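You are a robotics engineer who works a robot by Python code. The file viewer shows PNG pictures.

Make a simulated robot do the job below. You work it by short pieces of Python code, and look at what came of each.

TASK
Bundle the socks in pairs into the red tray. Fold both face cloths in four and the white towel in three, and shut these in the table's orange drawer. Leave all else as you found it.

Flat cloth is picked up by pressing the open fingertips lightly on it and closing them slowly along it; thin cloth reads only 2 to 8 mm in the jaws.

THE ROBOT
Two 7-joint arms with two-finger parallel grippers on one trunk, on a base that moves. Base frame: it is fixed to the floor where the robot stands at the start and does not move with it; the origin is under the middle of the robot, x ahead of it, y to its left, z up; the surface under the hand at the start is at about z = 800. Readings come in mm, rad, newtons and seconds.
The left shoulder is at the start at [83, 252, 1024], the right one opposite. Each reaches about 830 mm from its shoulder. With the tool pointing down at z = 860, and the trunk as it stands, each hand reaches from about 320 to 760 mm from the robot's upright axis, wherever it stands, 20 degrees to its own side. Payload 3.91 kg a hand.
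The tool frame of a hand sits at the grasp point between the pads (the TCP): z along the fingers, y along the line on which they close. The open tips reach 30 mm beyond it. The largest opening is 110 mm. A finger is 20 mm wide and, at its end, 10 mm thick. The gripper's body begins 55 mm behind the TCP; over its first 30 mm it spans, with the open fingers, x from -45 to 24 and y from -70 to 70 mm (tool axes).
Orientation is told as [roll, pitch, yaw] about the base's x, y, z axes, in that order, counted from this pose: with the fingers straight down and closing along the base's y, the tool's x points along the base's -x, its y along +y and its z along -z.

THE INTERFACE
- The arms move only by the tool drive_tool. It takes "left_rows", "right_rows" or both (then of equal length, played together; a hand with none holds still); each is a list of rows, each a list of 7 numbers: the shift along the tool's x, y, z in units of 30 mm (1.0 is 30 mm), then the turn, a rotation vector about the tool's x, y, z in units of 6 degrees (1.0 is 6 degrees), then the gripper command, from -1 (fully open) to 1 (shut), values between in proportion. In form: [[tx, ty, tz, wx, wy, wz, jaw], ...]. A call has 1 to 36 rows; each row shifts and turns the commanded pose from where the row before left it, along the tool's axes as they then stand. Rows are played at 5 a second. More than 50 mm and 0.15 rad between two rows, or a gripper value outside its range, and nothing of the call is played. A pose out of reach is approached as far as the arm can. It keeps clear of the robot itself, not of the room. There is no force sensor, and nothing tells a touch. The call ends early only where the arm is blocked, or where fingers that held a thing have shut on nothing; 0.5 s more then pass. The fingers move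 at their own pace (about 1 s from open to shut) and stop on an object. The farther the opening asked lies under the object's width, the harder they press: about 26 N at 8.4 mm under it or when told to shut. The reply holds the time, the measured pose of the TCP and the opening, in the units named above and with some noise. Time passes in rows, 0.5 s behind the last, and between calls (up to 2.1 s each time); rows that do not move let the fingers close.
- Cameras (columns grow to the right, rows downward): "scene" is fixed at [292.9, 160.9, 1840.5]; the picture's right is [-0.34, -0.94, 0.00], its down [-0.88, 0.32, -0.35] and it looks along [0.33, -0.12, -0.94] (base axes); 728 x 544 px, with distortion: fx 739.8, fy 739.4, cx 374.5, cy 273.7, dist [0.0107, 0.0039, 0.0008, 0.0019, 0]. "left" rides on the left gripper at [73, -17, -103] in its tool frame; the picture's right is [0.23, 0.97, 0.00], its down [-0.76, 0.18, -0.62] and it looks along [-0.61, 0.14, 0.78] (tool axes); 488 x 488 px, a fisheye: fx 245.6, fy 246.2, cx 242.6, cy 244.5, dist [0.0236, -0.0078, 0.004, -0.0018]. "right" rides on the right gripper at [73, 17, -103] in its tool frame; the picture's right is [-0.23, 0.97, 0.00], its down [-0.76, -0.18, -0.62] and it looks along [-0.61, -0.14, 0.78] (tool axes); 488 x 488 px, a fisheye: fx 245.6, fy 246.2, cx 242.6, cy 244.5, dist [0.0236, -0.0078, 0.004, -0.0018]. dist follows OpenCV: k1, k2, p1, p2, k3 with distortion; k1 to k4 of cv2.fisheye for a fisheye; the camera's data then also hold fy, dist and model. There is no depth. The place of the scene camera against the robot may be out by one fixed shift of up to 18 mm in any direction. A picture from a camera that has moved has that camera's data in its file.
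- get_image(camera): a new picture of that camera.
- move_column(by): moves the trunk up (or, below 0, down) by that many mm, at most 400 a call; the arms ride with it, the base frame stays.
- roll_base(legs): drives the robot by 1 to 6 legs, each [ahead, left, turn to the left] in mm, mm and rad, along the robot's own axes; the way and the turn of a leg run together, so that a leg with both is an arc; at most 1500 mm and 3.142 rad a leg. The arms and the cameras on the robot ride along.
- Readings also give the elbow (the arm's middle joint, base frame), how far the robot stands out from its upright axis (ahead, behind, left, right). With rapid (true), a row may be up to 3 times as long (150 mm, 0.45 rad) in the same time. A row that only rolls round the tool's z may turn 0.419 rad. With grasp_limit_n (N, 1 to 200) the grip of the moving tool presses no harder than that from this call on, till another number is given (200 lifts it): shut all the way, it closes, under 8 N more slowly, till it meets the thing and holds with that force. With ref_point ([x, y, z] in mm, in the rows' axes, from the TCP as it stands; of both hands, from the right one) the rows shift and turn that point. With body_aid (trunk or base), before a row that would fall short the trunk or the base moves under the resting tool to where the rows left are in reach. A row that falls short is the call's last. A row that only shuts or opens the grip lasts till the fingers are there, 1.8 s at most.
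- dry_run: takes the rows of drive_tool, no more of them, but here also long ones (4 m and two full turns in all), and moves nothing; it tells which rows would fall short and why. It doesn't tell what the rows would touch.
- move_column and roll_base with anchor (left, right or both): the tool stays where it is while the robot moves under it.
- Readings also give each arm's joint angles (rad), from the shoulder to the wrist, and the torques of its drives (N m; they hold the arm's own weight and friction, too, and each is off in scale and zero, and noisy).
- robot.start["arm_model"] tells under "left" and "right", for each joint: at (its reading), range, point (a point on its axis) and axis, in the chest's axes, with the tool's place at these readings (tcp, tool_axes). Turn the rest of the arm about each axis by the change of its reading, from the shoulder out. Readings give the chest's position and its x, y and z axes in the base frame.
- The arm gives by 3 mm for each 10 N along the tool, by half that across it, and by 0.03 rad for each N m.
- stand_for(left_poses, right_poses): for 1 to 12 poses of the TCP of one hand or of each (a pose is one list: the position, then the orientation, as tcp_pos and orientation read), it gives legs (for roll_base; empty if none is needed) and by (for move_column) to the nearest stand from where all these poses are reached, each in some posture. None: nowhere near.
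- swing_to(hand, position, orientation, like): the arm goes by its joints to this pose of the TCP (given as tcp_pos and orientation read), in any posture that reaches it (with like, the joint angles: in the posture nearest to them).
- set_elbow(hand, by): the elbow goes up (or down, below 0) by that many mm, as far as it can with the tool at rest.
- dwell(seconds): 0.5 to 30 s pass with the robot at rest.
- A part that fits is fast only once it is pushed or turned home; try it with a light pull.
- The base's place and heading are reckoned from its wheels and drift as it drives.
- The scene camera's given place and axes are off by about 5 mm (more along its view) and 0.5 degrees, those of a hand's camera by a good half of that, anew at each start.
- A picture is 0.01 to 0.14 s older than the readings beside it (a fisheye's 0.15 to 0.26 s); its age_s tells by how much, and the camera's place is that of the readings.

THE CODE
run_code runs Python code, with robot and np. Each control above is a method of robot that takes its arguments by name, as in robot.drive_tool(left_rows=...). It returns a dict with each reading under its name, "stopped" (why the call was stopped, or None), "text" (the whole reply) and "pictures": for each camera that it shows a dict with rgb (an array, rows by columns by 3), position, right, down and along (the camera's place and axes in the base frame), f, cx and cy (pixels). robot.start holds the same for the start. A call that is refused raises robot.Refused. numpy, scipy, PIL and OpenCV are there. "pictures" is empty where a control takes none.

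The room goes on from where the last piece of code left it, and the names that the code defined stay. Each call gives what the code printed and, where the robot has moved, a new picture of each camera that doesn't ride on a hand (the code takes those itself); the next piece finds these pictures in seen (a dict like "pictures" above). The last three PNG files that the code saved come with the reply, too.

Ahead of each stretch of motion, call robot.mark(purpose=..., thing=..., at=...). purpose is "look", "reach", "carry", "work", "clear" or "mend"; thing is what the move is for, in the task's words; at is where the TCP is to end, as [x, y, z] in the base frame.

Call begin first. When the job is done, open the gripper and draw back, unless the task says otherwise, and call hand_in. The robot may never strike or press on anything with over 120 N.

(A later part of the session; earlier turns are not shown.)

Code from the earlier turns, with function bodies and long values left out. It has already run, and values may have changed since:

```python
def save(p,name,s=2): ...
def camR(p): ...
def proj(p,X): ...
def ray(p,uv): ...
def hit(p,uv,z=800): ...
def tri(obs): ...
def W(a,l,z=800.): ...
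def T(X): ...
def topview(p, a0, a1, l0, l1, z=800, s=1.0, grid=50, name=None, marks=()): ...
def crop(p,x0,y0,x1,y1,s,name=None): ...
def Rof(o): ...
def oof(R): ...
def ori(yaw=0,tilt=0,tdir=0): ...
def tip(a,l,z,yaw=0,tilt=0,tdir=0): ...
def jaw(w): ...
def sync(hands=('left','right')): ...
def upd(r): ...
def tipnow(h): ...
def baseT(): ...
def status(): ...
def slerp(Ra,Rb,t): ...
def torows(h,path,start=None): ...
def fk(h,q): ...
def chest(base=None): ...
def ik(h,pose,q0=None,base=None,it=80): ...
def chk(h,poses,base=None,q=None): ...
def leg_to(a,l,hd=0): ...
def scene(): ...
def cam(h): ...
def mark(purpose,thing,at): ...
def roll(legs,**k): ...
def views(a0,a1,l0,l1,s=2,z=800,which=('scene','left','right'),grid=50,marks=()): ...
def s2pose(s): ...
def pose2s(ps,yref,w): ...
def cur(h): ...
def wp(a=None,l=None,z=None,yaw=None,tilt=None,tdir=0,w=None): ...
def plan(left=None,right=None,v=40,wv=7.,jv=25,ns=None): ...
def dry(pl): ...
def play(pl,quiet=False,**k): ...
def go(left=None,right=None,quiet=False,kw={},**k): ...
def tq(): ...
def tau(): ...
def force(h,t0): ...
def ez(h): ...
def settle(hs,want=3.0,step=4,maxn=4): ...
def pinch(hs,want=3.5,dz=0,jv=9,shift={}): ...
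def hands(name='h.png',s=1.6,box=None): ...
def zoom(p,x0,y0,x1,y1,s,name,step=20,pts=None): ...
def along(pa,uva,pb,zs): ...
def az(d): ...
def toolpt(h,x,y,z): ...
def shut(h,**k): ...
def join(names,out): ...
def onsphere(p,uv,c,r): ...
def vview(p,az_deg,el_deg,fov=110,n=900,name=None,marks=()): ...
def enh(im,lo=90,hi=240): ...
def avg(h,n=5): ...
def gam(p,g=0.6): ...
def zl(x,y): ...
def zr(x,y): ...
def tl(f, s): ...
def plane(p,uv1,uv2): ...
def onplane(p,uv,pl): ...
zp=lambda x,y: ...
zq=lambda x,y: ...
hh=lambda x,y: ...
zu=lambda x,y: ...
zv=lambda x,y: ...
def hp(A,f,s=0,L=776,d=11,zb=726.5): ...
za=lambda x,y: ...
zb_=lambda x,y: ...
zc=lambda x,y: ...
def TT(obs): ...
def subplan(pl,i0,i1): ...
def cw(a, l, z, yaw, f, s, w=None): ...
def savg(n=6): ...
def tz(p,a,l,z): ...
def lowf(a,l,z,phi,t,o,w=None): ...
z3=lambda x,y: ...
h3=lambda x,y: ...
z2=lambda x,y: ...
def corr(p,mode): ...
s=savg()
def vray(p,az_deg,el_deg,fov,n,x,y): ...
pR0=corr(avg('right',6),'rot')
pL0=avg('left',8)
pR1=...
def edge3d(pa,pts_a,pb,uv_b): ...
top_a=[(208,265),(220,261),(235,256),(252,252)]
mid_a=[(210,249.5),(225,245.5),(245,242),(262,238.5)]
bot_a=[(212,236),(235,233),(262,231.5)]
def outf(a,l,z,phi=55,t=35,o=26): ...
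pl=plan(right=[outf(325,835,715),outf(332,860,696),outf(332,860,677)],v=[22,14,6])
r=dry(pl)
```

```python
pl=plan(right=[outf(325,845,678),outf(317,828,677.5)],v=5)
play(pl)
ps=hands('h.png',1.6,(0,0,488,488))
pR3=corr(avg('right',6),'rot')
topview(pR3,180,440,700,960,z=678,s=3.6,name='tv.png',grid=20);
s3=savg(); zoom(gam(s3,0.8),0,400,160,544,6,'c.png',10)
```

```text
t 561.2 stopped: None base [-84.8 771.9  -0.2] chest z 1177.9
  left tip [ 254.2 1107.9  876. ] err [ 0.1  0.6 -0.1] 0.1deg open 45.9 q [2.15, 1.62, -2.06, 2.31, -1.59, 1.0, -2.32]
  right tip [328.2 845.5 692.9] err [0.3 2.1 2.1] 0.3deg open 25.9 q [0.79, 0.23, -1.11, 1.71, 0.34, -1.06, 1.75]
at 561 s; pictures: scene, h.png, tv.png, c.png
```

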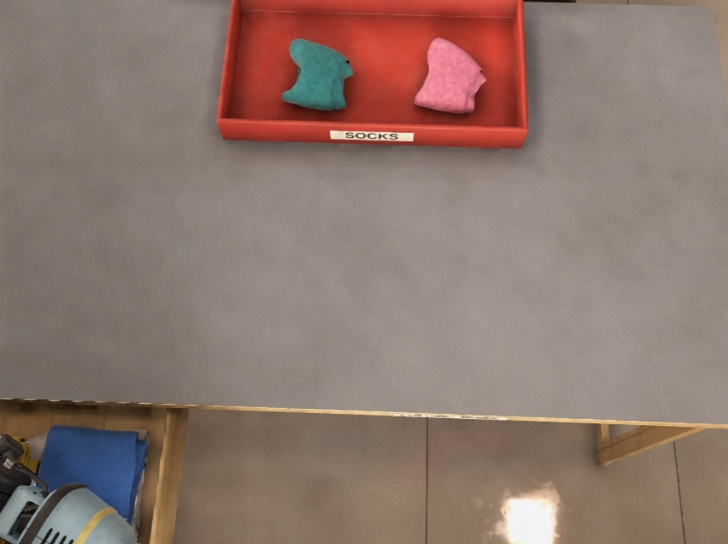

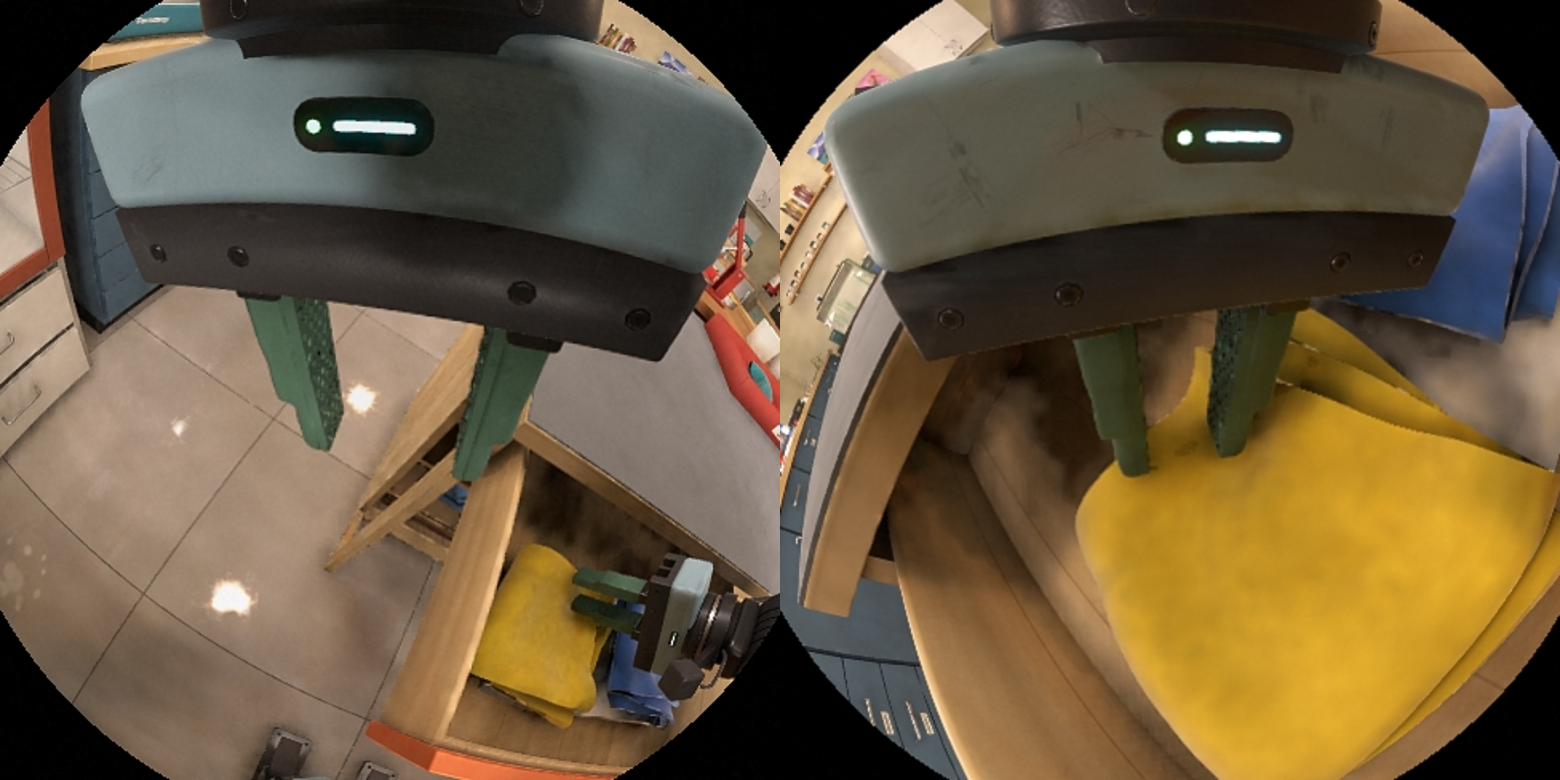

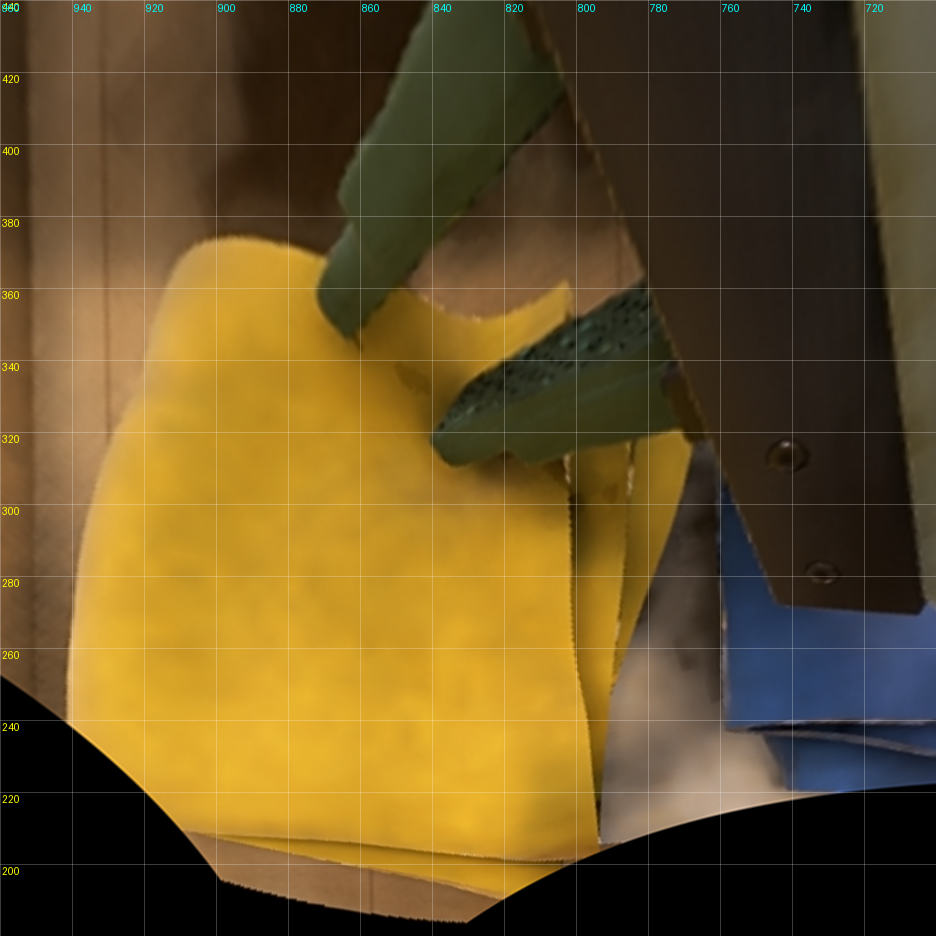

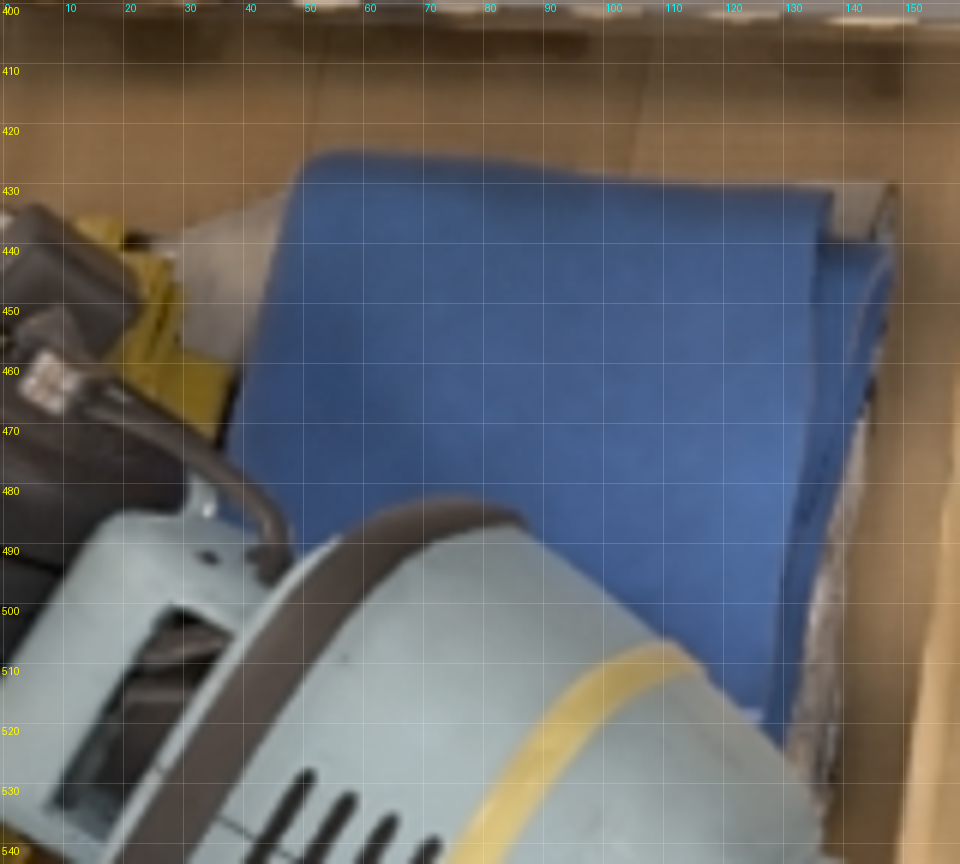

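```python
mark('mend','yellow face cloth',W(275,790,745))
pl=plan(right=[outf(325,845,677.5),outf(334,864,677.5),outf(332,861,692),outf(300,820,720,65,38),outf(268,785,712,75,42)],v=[6,6,7,20,18])
r=dry(pl); print(r['text'][:600]); print(len(pl['right']['rows']))
if 'every row' in r['text']:
    play(pl)
    ps=hands('h.png',1.6,(0,0,488,488))
    pR4=corr(avg('right',6),'rot'); print(T(np.array(pR4['position'])))
    topview(pR4,180,440,700,960,z=678,s=3.6,name='tv.png',grid=20);
    s4=savg(); zoom(gam(s4,0.8),0,400,160,544,6,'c.png',10)
```

```text
dry 15 rows: every row is in reach
every row is in reach
15
t 564.7 stopped: None base [-84.8 771.9  -0.2] chest z 1177.9
  left tip [ 254.1 1107.8  876.1] err [0.  0.4 0. ] 0.1deg open 45.9 q [2.15, 1.62, -2.06, 2.31, -1.59, 1.0, -2.32]
  right tip [272.3 802.  727.3] err [-0.1  0.5 -0.1] 0.3deg open 26.5 q [0.82, 0.52, -1.16, 1.96, 0.69, -0.9, 1.41]
[180.8 746.9 836.1]
at 565 s; pictures: scene, h.png, tv.png, c.png
```

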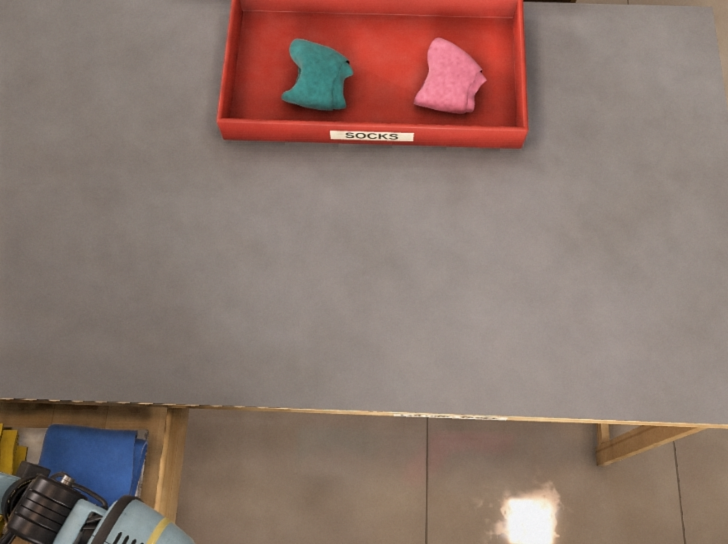

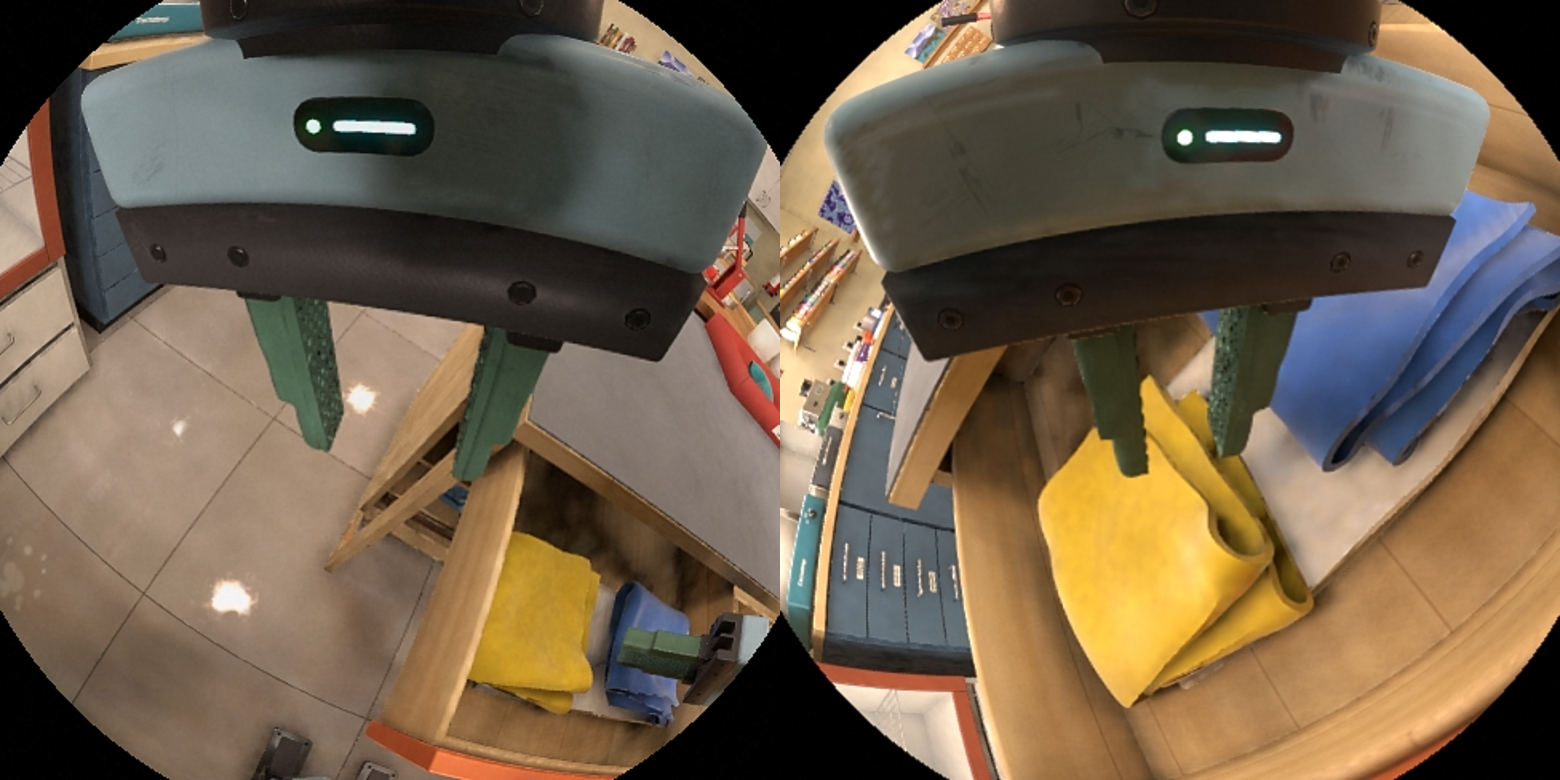

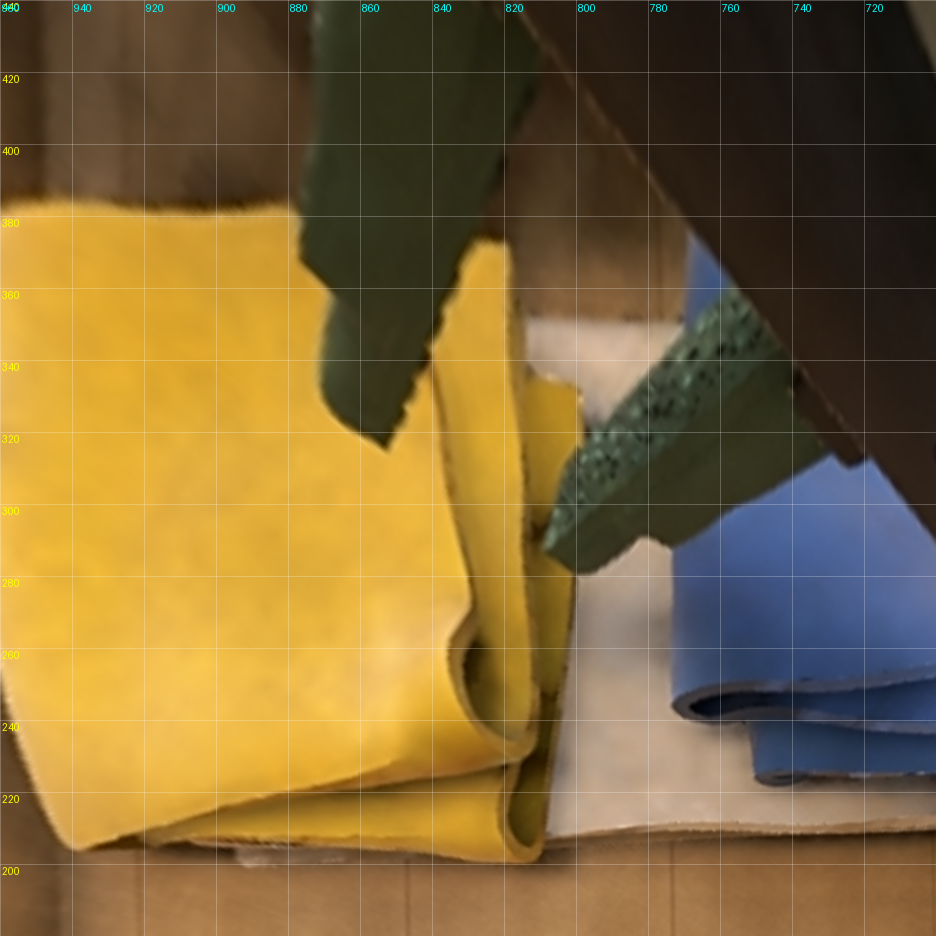

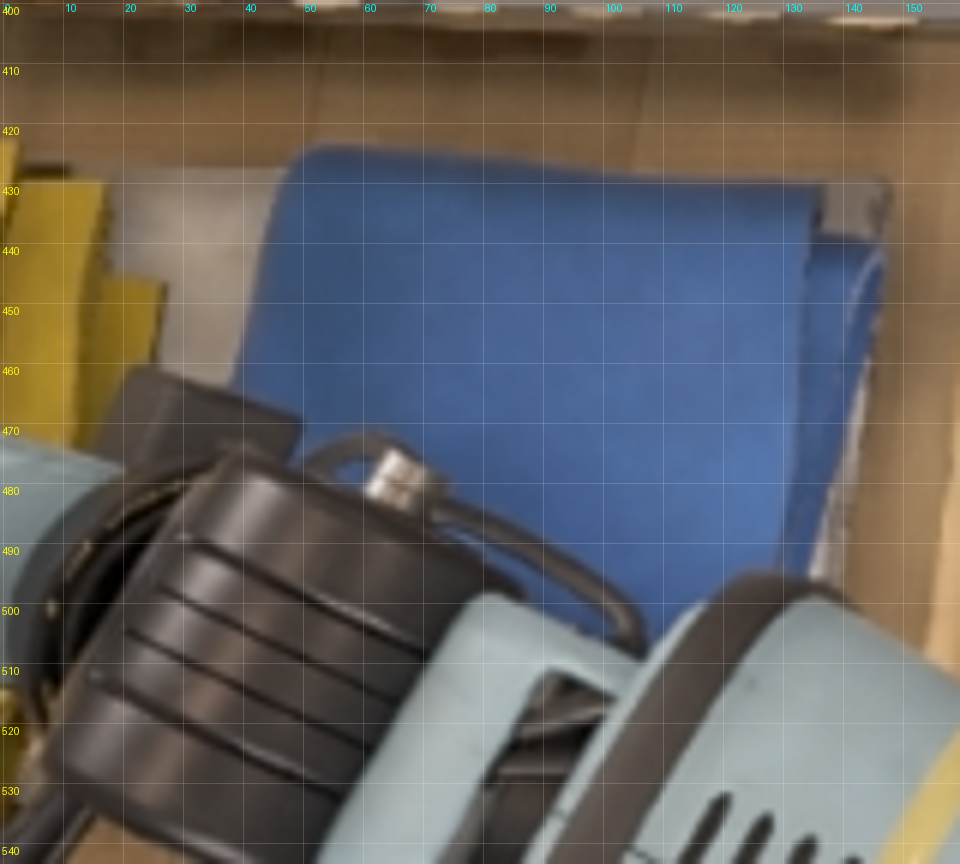

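```python
pl=plan(right=[lowf(252,802,700,82,40,32),lowf(247,816,686.5,85,40,34)],v=[12,7])
r=dry(pl); print(r['text'][:600]); print(len(pl['right']['rows']))
if 'every row' in r['text']:
    mark('mend','yellow face cloth',W(320,830,718))
    play(pl)
    pR5=corr(avg('right',6),'rot'); print(T(np.array(pR5['position'])))
    a=crop(gam(pR5,.8),120,90,330,300,4.6).rotate(180); a.save('a.png')
    b=crop(gam(pR4,.8),120,70,330,280,4.6).rotate(180); b.save('b.png'); join(['b.png','a.png'],'z.png')
    pL5=avg('left',8); vview(gam(pL5,.8),-84,-42,36,900,name='v.png')
```

```text
dry 6 rows: every row is in reach
every row is in reach
6
t 566.1 stopped: None base [-84.8 771.9  -0.2] chest z 1177.9
  left tip [ 254.3 1107.8  876. ] err [ 0.2  0.4 -0.1] 0.1deg open 45.9 q [2.15, 1.62, -2.06, 2.31, -1.59, 1.0, -2.32]
  right tip [248.1 829.3 697.1] err [-0.   0.4 -0.3] 0.4deg open 34.6 q [0.86, 0.44, -1.25, 1.84, 0.78, -0.9, 1.23]
[167.3 763.2 808.7]
at 566 s; pictures: scene, z.png, v.png
```

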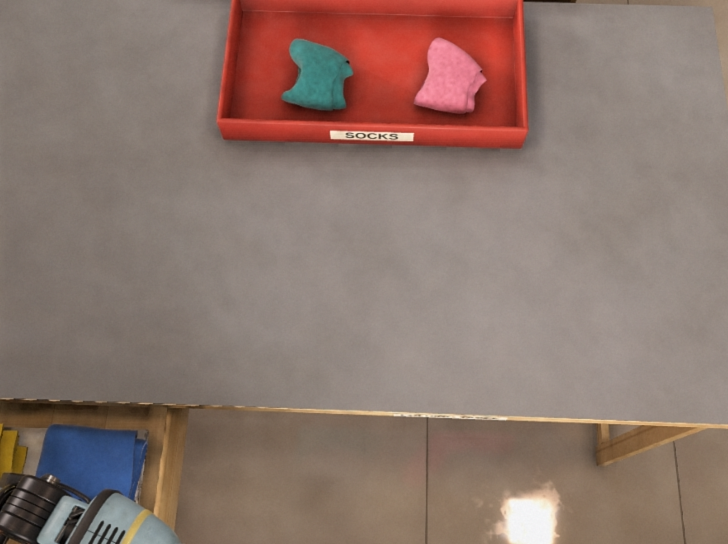

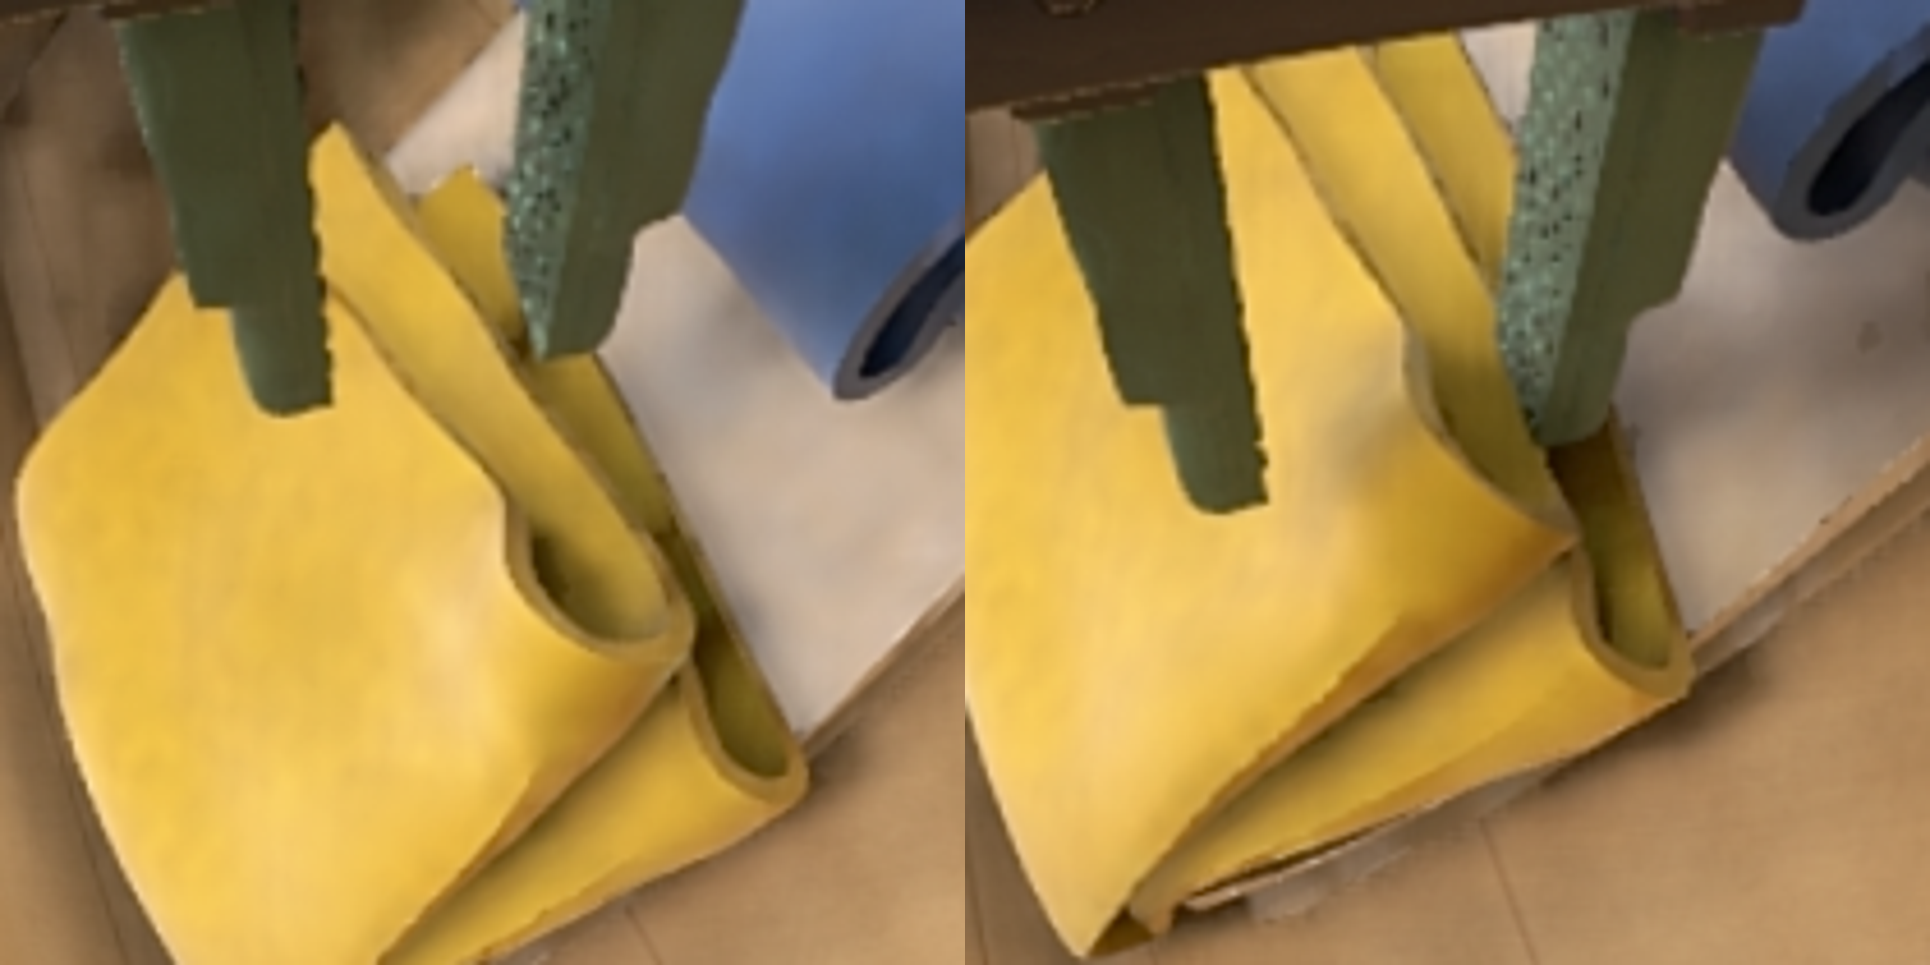

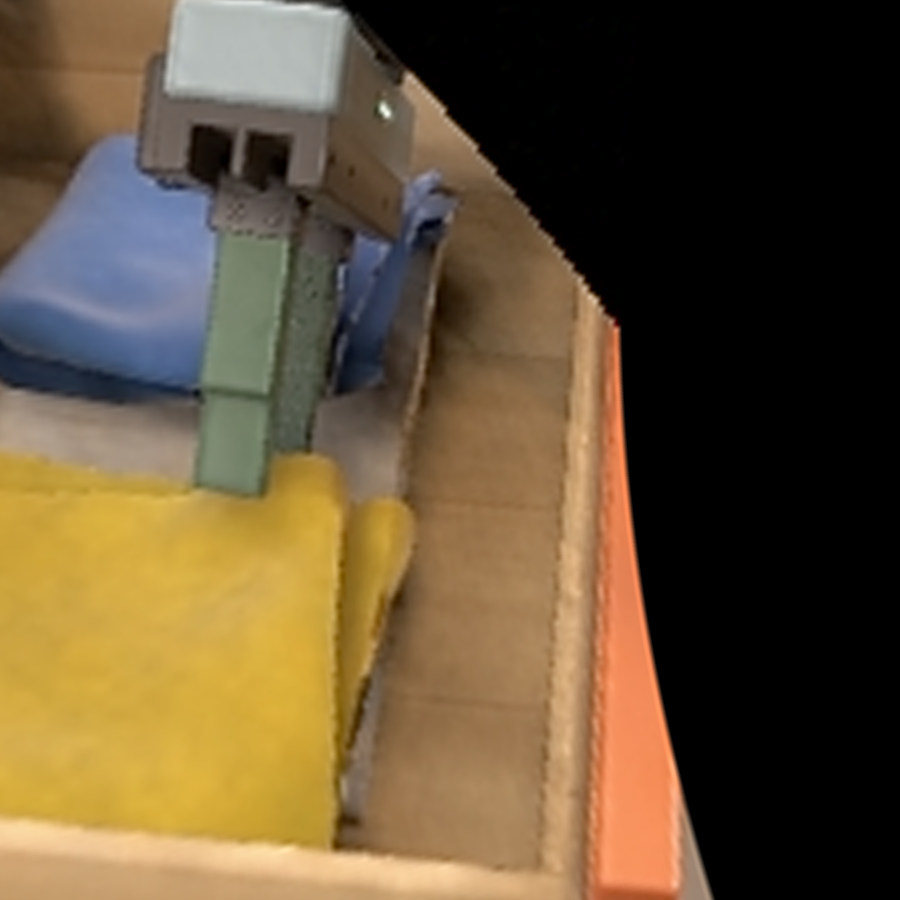

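```python
def px(x,y,which):
    if which==4: return (330-x/4.6-.5,280-y/4.6-.5)
    return (330-(x-966)/4.6-.5,300-y/4.6-.5)
pairs=dict(kink=((508,500),(1403,322)),loopend=((690,640),(1576,535)),lowloop=((803,785),(1690,680)),hub=((0,0),(0,0)))
for k in ('kink','loopend','lowloop'):
    a,b=pairs[k]; print(k,TT([(pR4,px(*a,4)),(pR5,px(*b,5))]))
mid4=[px(420,220,4),px(490,325,4),px(560,425,4),px(640,540,4)]
for xy in [(1400,135),(1470,270),(1500,345),(1545,460)]: print('mid edge',edge3d(pR4,mid4,pR5,px(*xy,5)))
top4=[px(335,290,4),px(400,375,4),px(460,445,4),px(505,500,4)]
for xy in [(1280,120),(1335,215),(1385,295)]: print('top edge',edge3d(pR4,top4,pR5,px(*xy,5)))
for z in (680,686.5,692): print('finger corner',z,T(hit(pR5,px(1540,443,5),z)).round(1))
topview(gam(pR5,.8),190,330,760,900,z=684,s=6,name='a.png',grid=10,marks=[(237,817),(257,815)]);topview(gam(pR4,.8),190,330,760,900,z=684,s=6,name='b.png',grid=10); join(['a.png','b.png'],'tv.png')
```

```text
kink (array([265.9, 824.9, 687.7]), [1.1, 1.1])
loopend (array([241.6, 830.7, 644.2]), [2.0, 2.0])
lowloop (array([203. , 814.5, 671.7]), [0.2, 0.2])
mid edge (array([327.3, 825.9, 660. ]), np.float64(4.0))
mid edge (array([288.8, 824.3, 660. ]), np.float64(3.96))
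mid edge (array([271.9, 824.9, 660. ]), np.float64(5.45))
mid edge (array([248.7, 825.9, 660. ]), np.float64(7.7))
top edge (array([357.3, 851.2, 660. ]), np.float64(0.52))
top edge (array([322. , 846.3, 660. ]), np.float64(0.64))
top edge (array([296.8, 842.1, 660. ]), np.float64(1.09))
finger corner 680 [[240.5 817.1 680. ]]
finger corner 686.5 [[236.8 814.4 686.5]]
finger corner 692 [[233.6 812.1 692. ]]
at 566 s; pictures: tv.png
```

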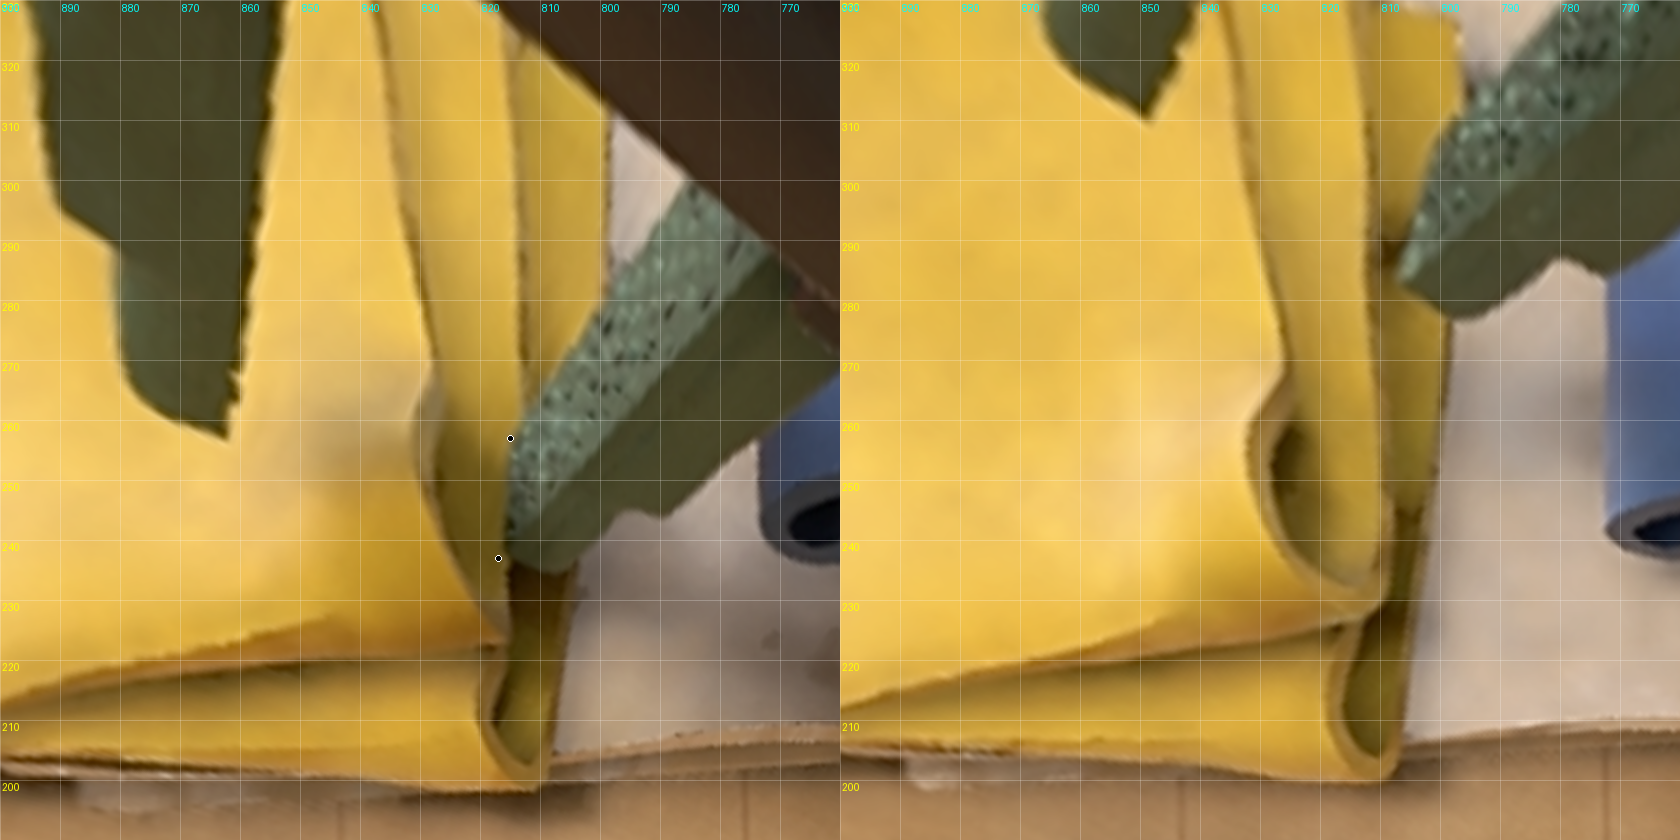

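```python
pl=plan(right=[lowf(246.5,814,692,85,40,34),lowf(246.5,825,691.5,85,40,34),lowf(248,834,689,85,40,34)],v=6)
play(pl)
pR6=corr(avg('right',6),'rot'); print(T(np.array(pR6['position'])))
a=crop(gam(pR6,.8),120,90,330,300,4.6).rotate(180); a.save('z.png')
pL6=avg('left',8); vview(gam(pL6,.8),-84,-42,36,900,name='v.png')
```

```text
t 567.5 stopped: None base [-84.8 771.9  -0.2] chest z 1177.9
  left tip [ 254.2 1107.8  876. ] err [ 0.1  0.5 -0.1] 0.1deg open 45.9 q [2.15, 1.62, -2.06, 2.31, -1.59, 1.0, -2.32]
  right tip [249.  847.1 699.5] err [-0.2  0.2 -0.4] 0.4deg open 34.6 q [0.87, 0.39, -1.25, 1.81, 0.75, -0.92, 1.25]
[168.5 781.1 811.2]
at 568 s; pictures: scene, z.png, v.png
```

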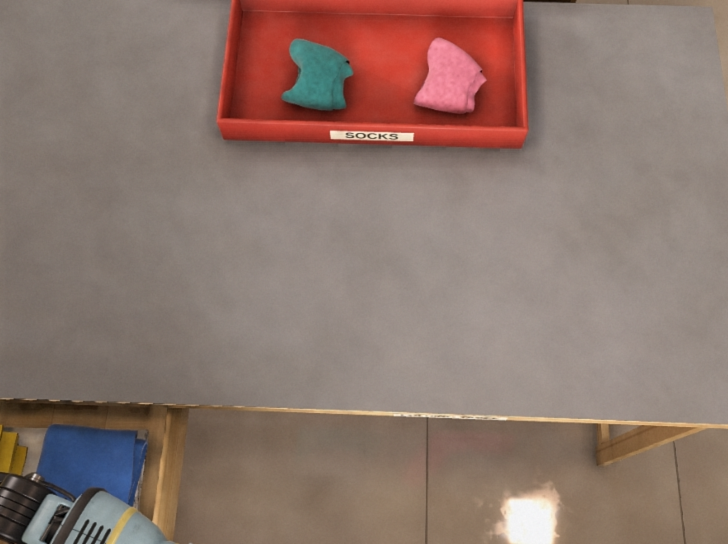

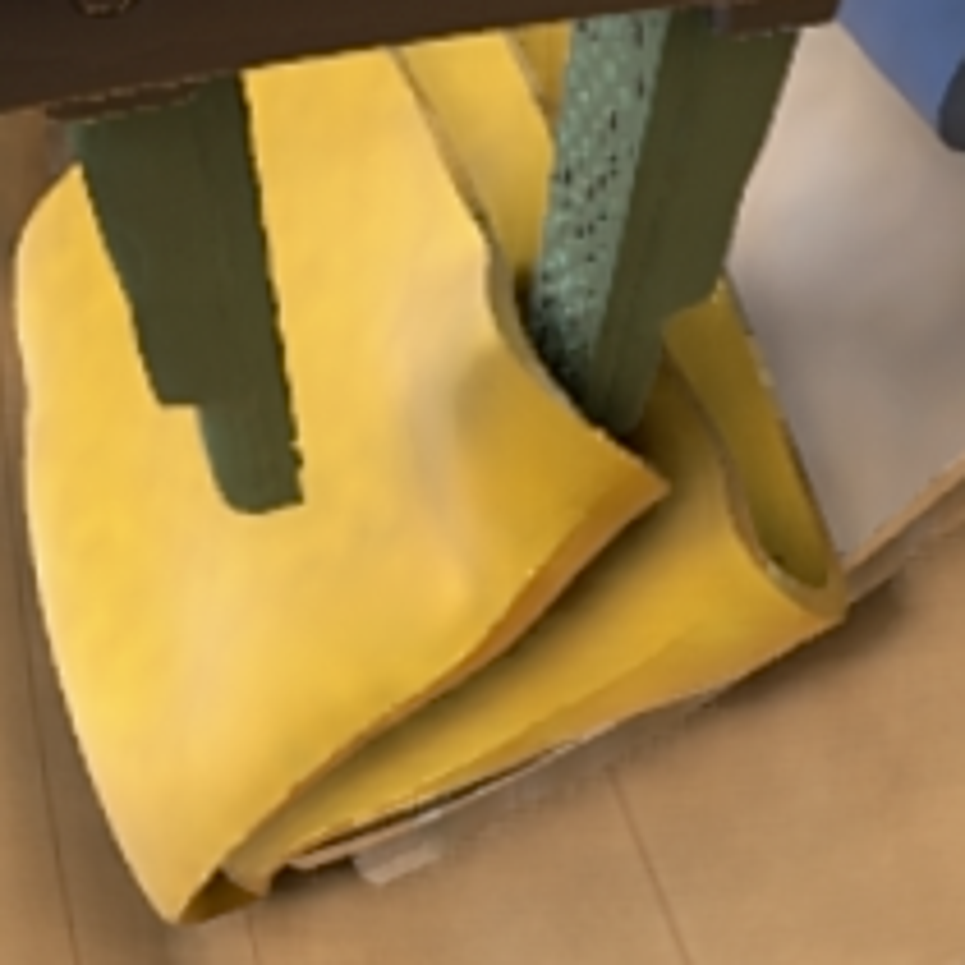

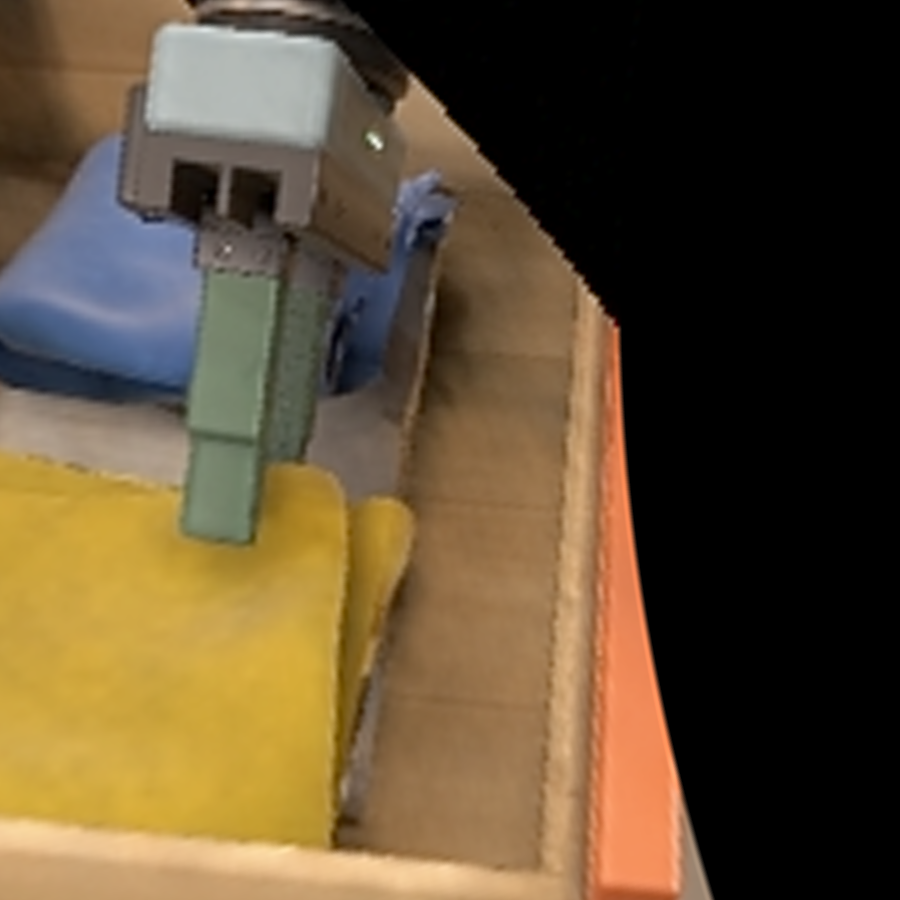

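```python
topview(gam(pR6,.8),190,330,770,910,z=686,s=6,name='a.png',grid=10,marks=[(238,835),(258,833)]);topview(gam(pR5,.8),190,330,770,910,z=686,s=6,name='b.png',grid=10); join(['a.png','b.png'],'tv.png')
pR6b=corr(avg('right',12),'rot')
crop(gam(pR6b,.55),160,160,250,260,10).rotate(180).save('z.png')
```

```text
at 568 s; pictures: tv.png, z.png
```

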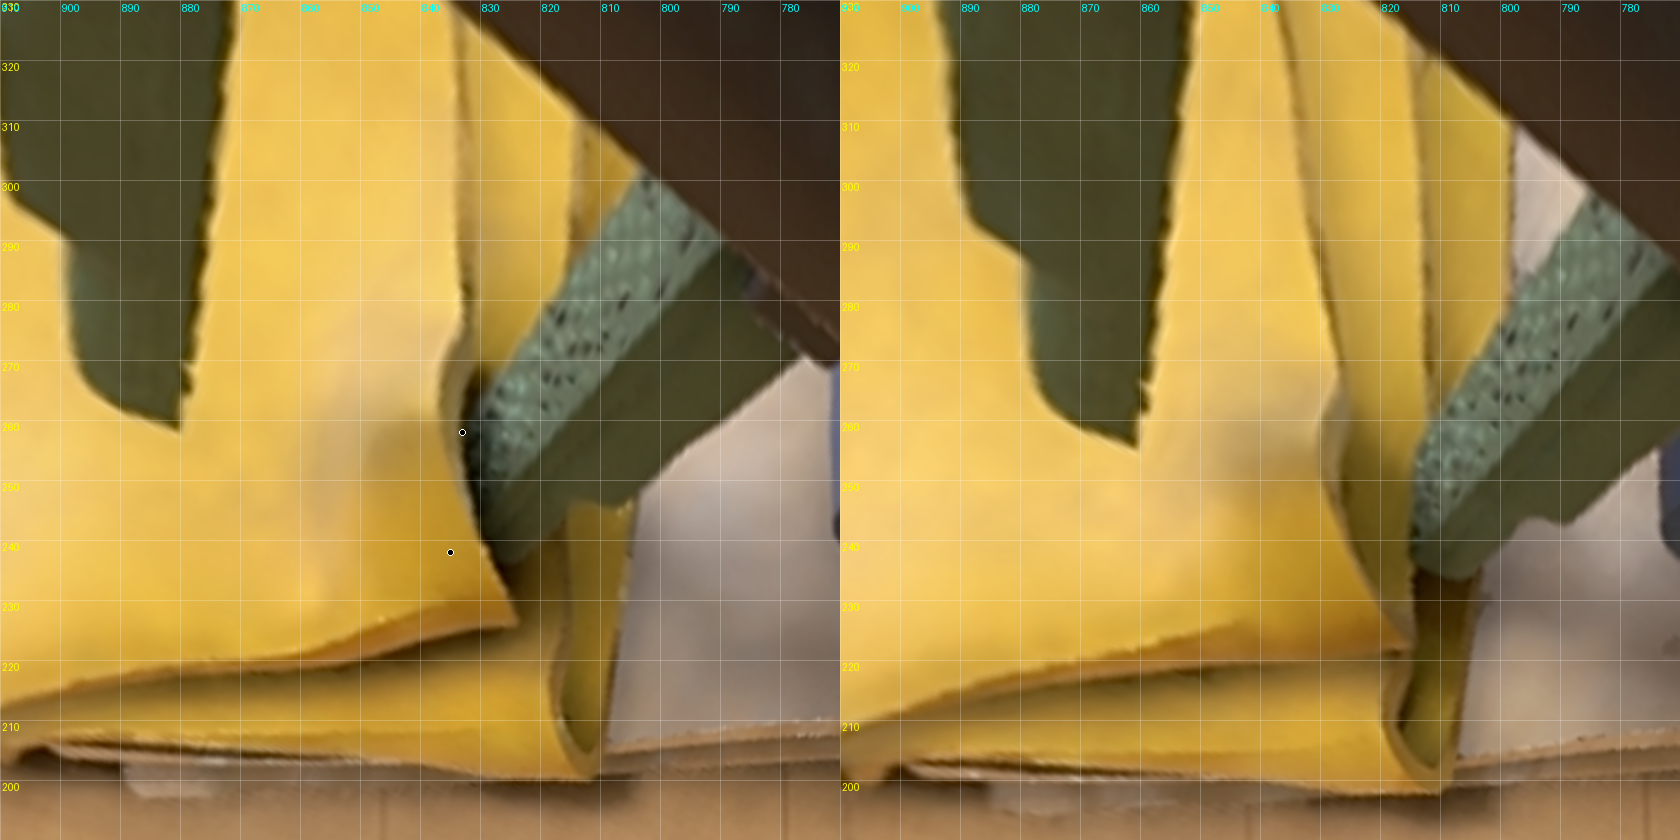

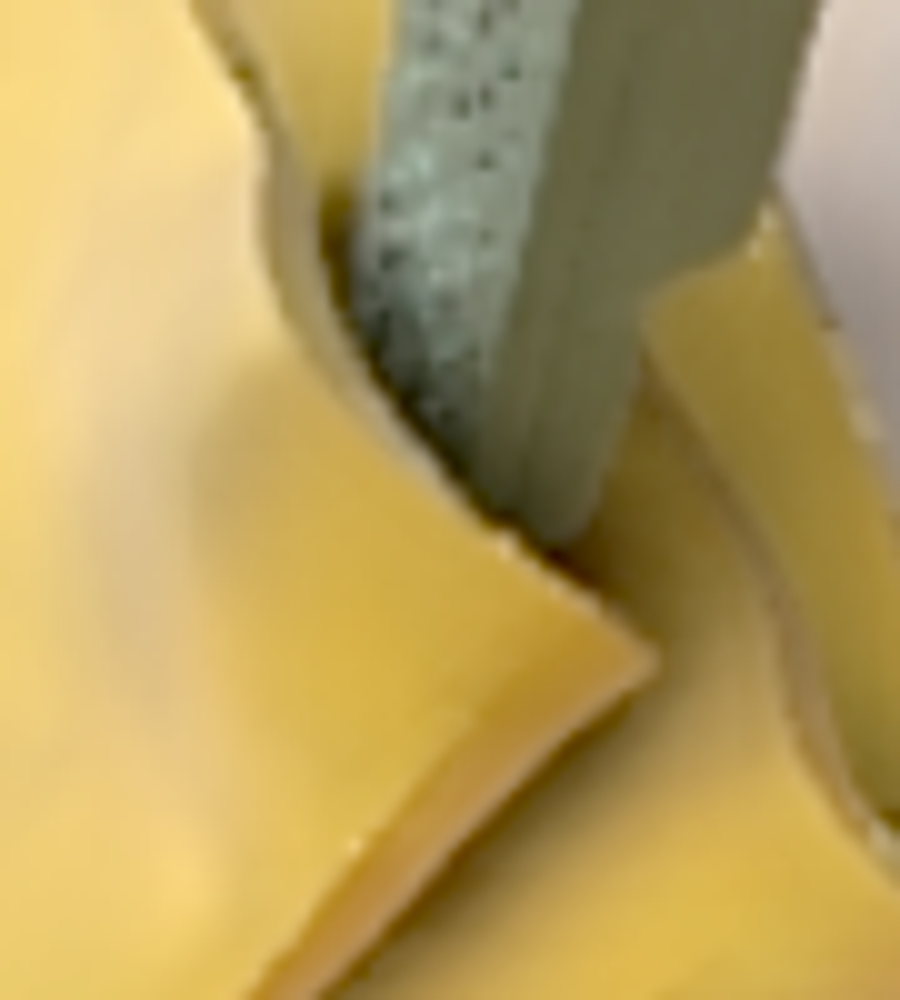

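```python
mark('mend','yellow face cloth',W(205,810,718))
pl=plan(right=[lowf(248,835.5,688,85,40,17),lowf(248,836,687.5,85,40,0)],v=6,jv=8)
h='right'; pl[h]['rows']+= [[0,0,0,0,0,0,1.0]]; pl[h]['path'].append(pl[h]['path'][-1]); pl[h]['ss']=np.vstack([pl[h]['ss'],pl[h]['ss'][-1]])
play(pl)
pR7=corr(avg('right',6),'rot')
crop(gam(pR7,.8),120,90,330,300,4.6).rotate(180).save('z.png')
pL7=avg('left',8); vview(gam(pL7,.8),-80,-42,44,900,name='v.png')
```

```text
t 568.8 stopped: None base [-84.8 771.9  -0.2] chest z 1177.9
  left tip [ 254.1 1107.8  876. ] err [ 0.   0.4 -0.1] 0.1deg open 45.9 q [2.15, 1.62, -2.06, 2.31, -1.59, 1.0, -2.32]
  right tip [247.7 836.7 687.9] err [-0.2  0.7  0.4] 0.2deg open 5.9 q [0.85, 0.41, -1.25, 1.8, 0.77, -0.88, 1.22]
at 569 s; pictures: scene, z.png, v.png
```

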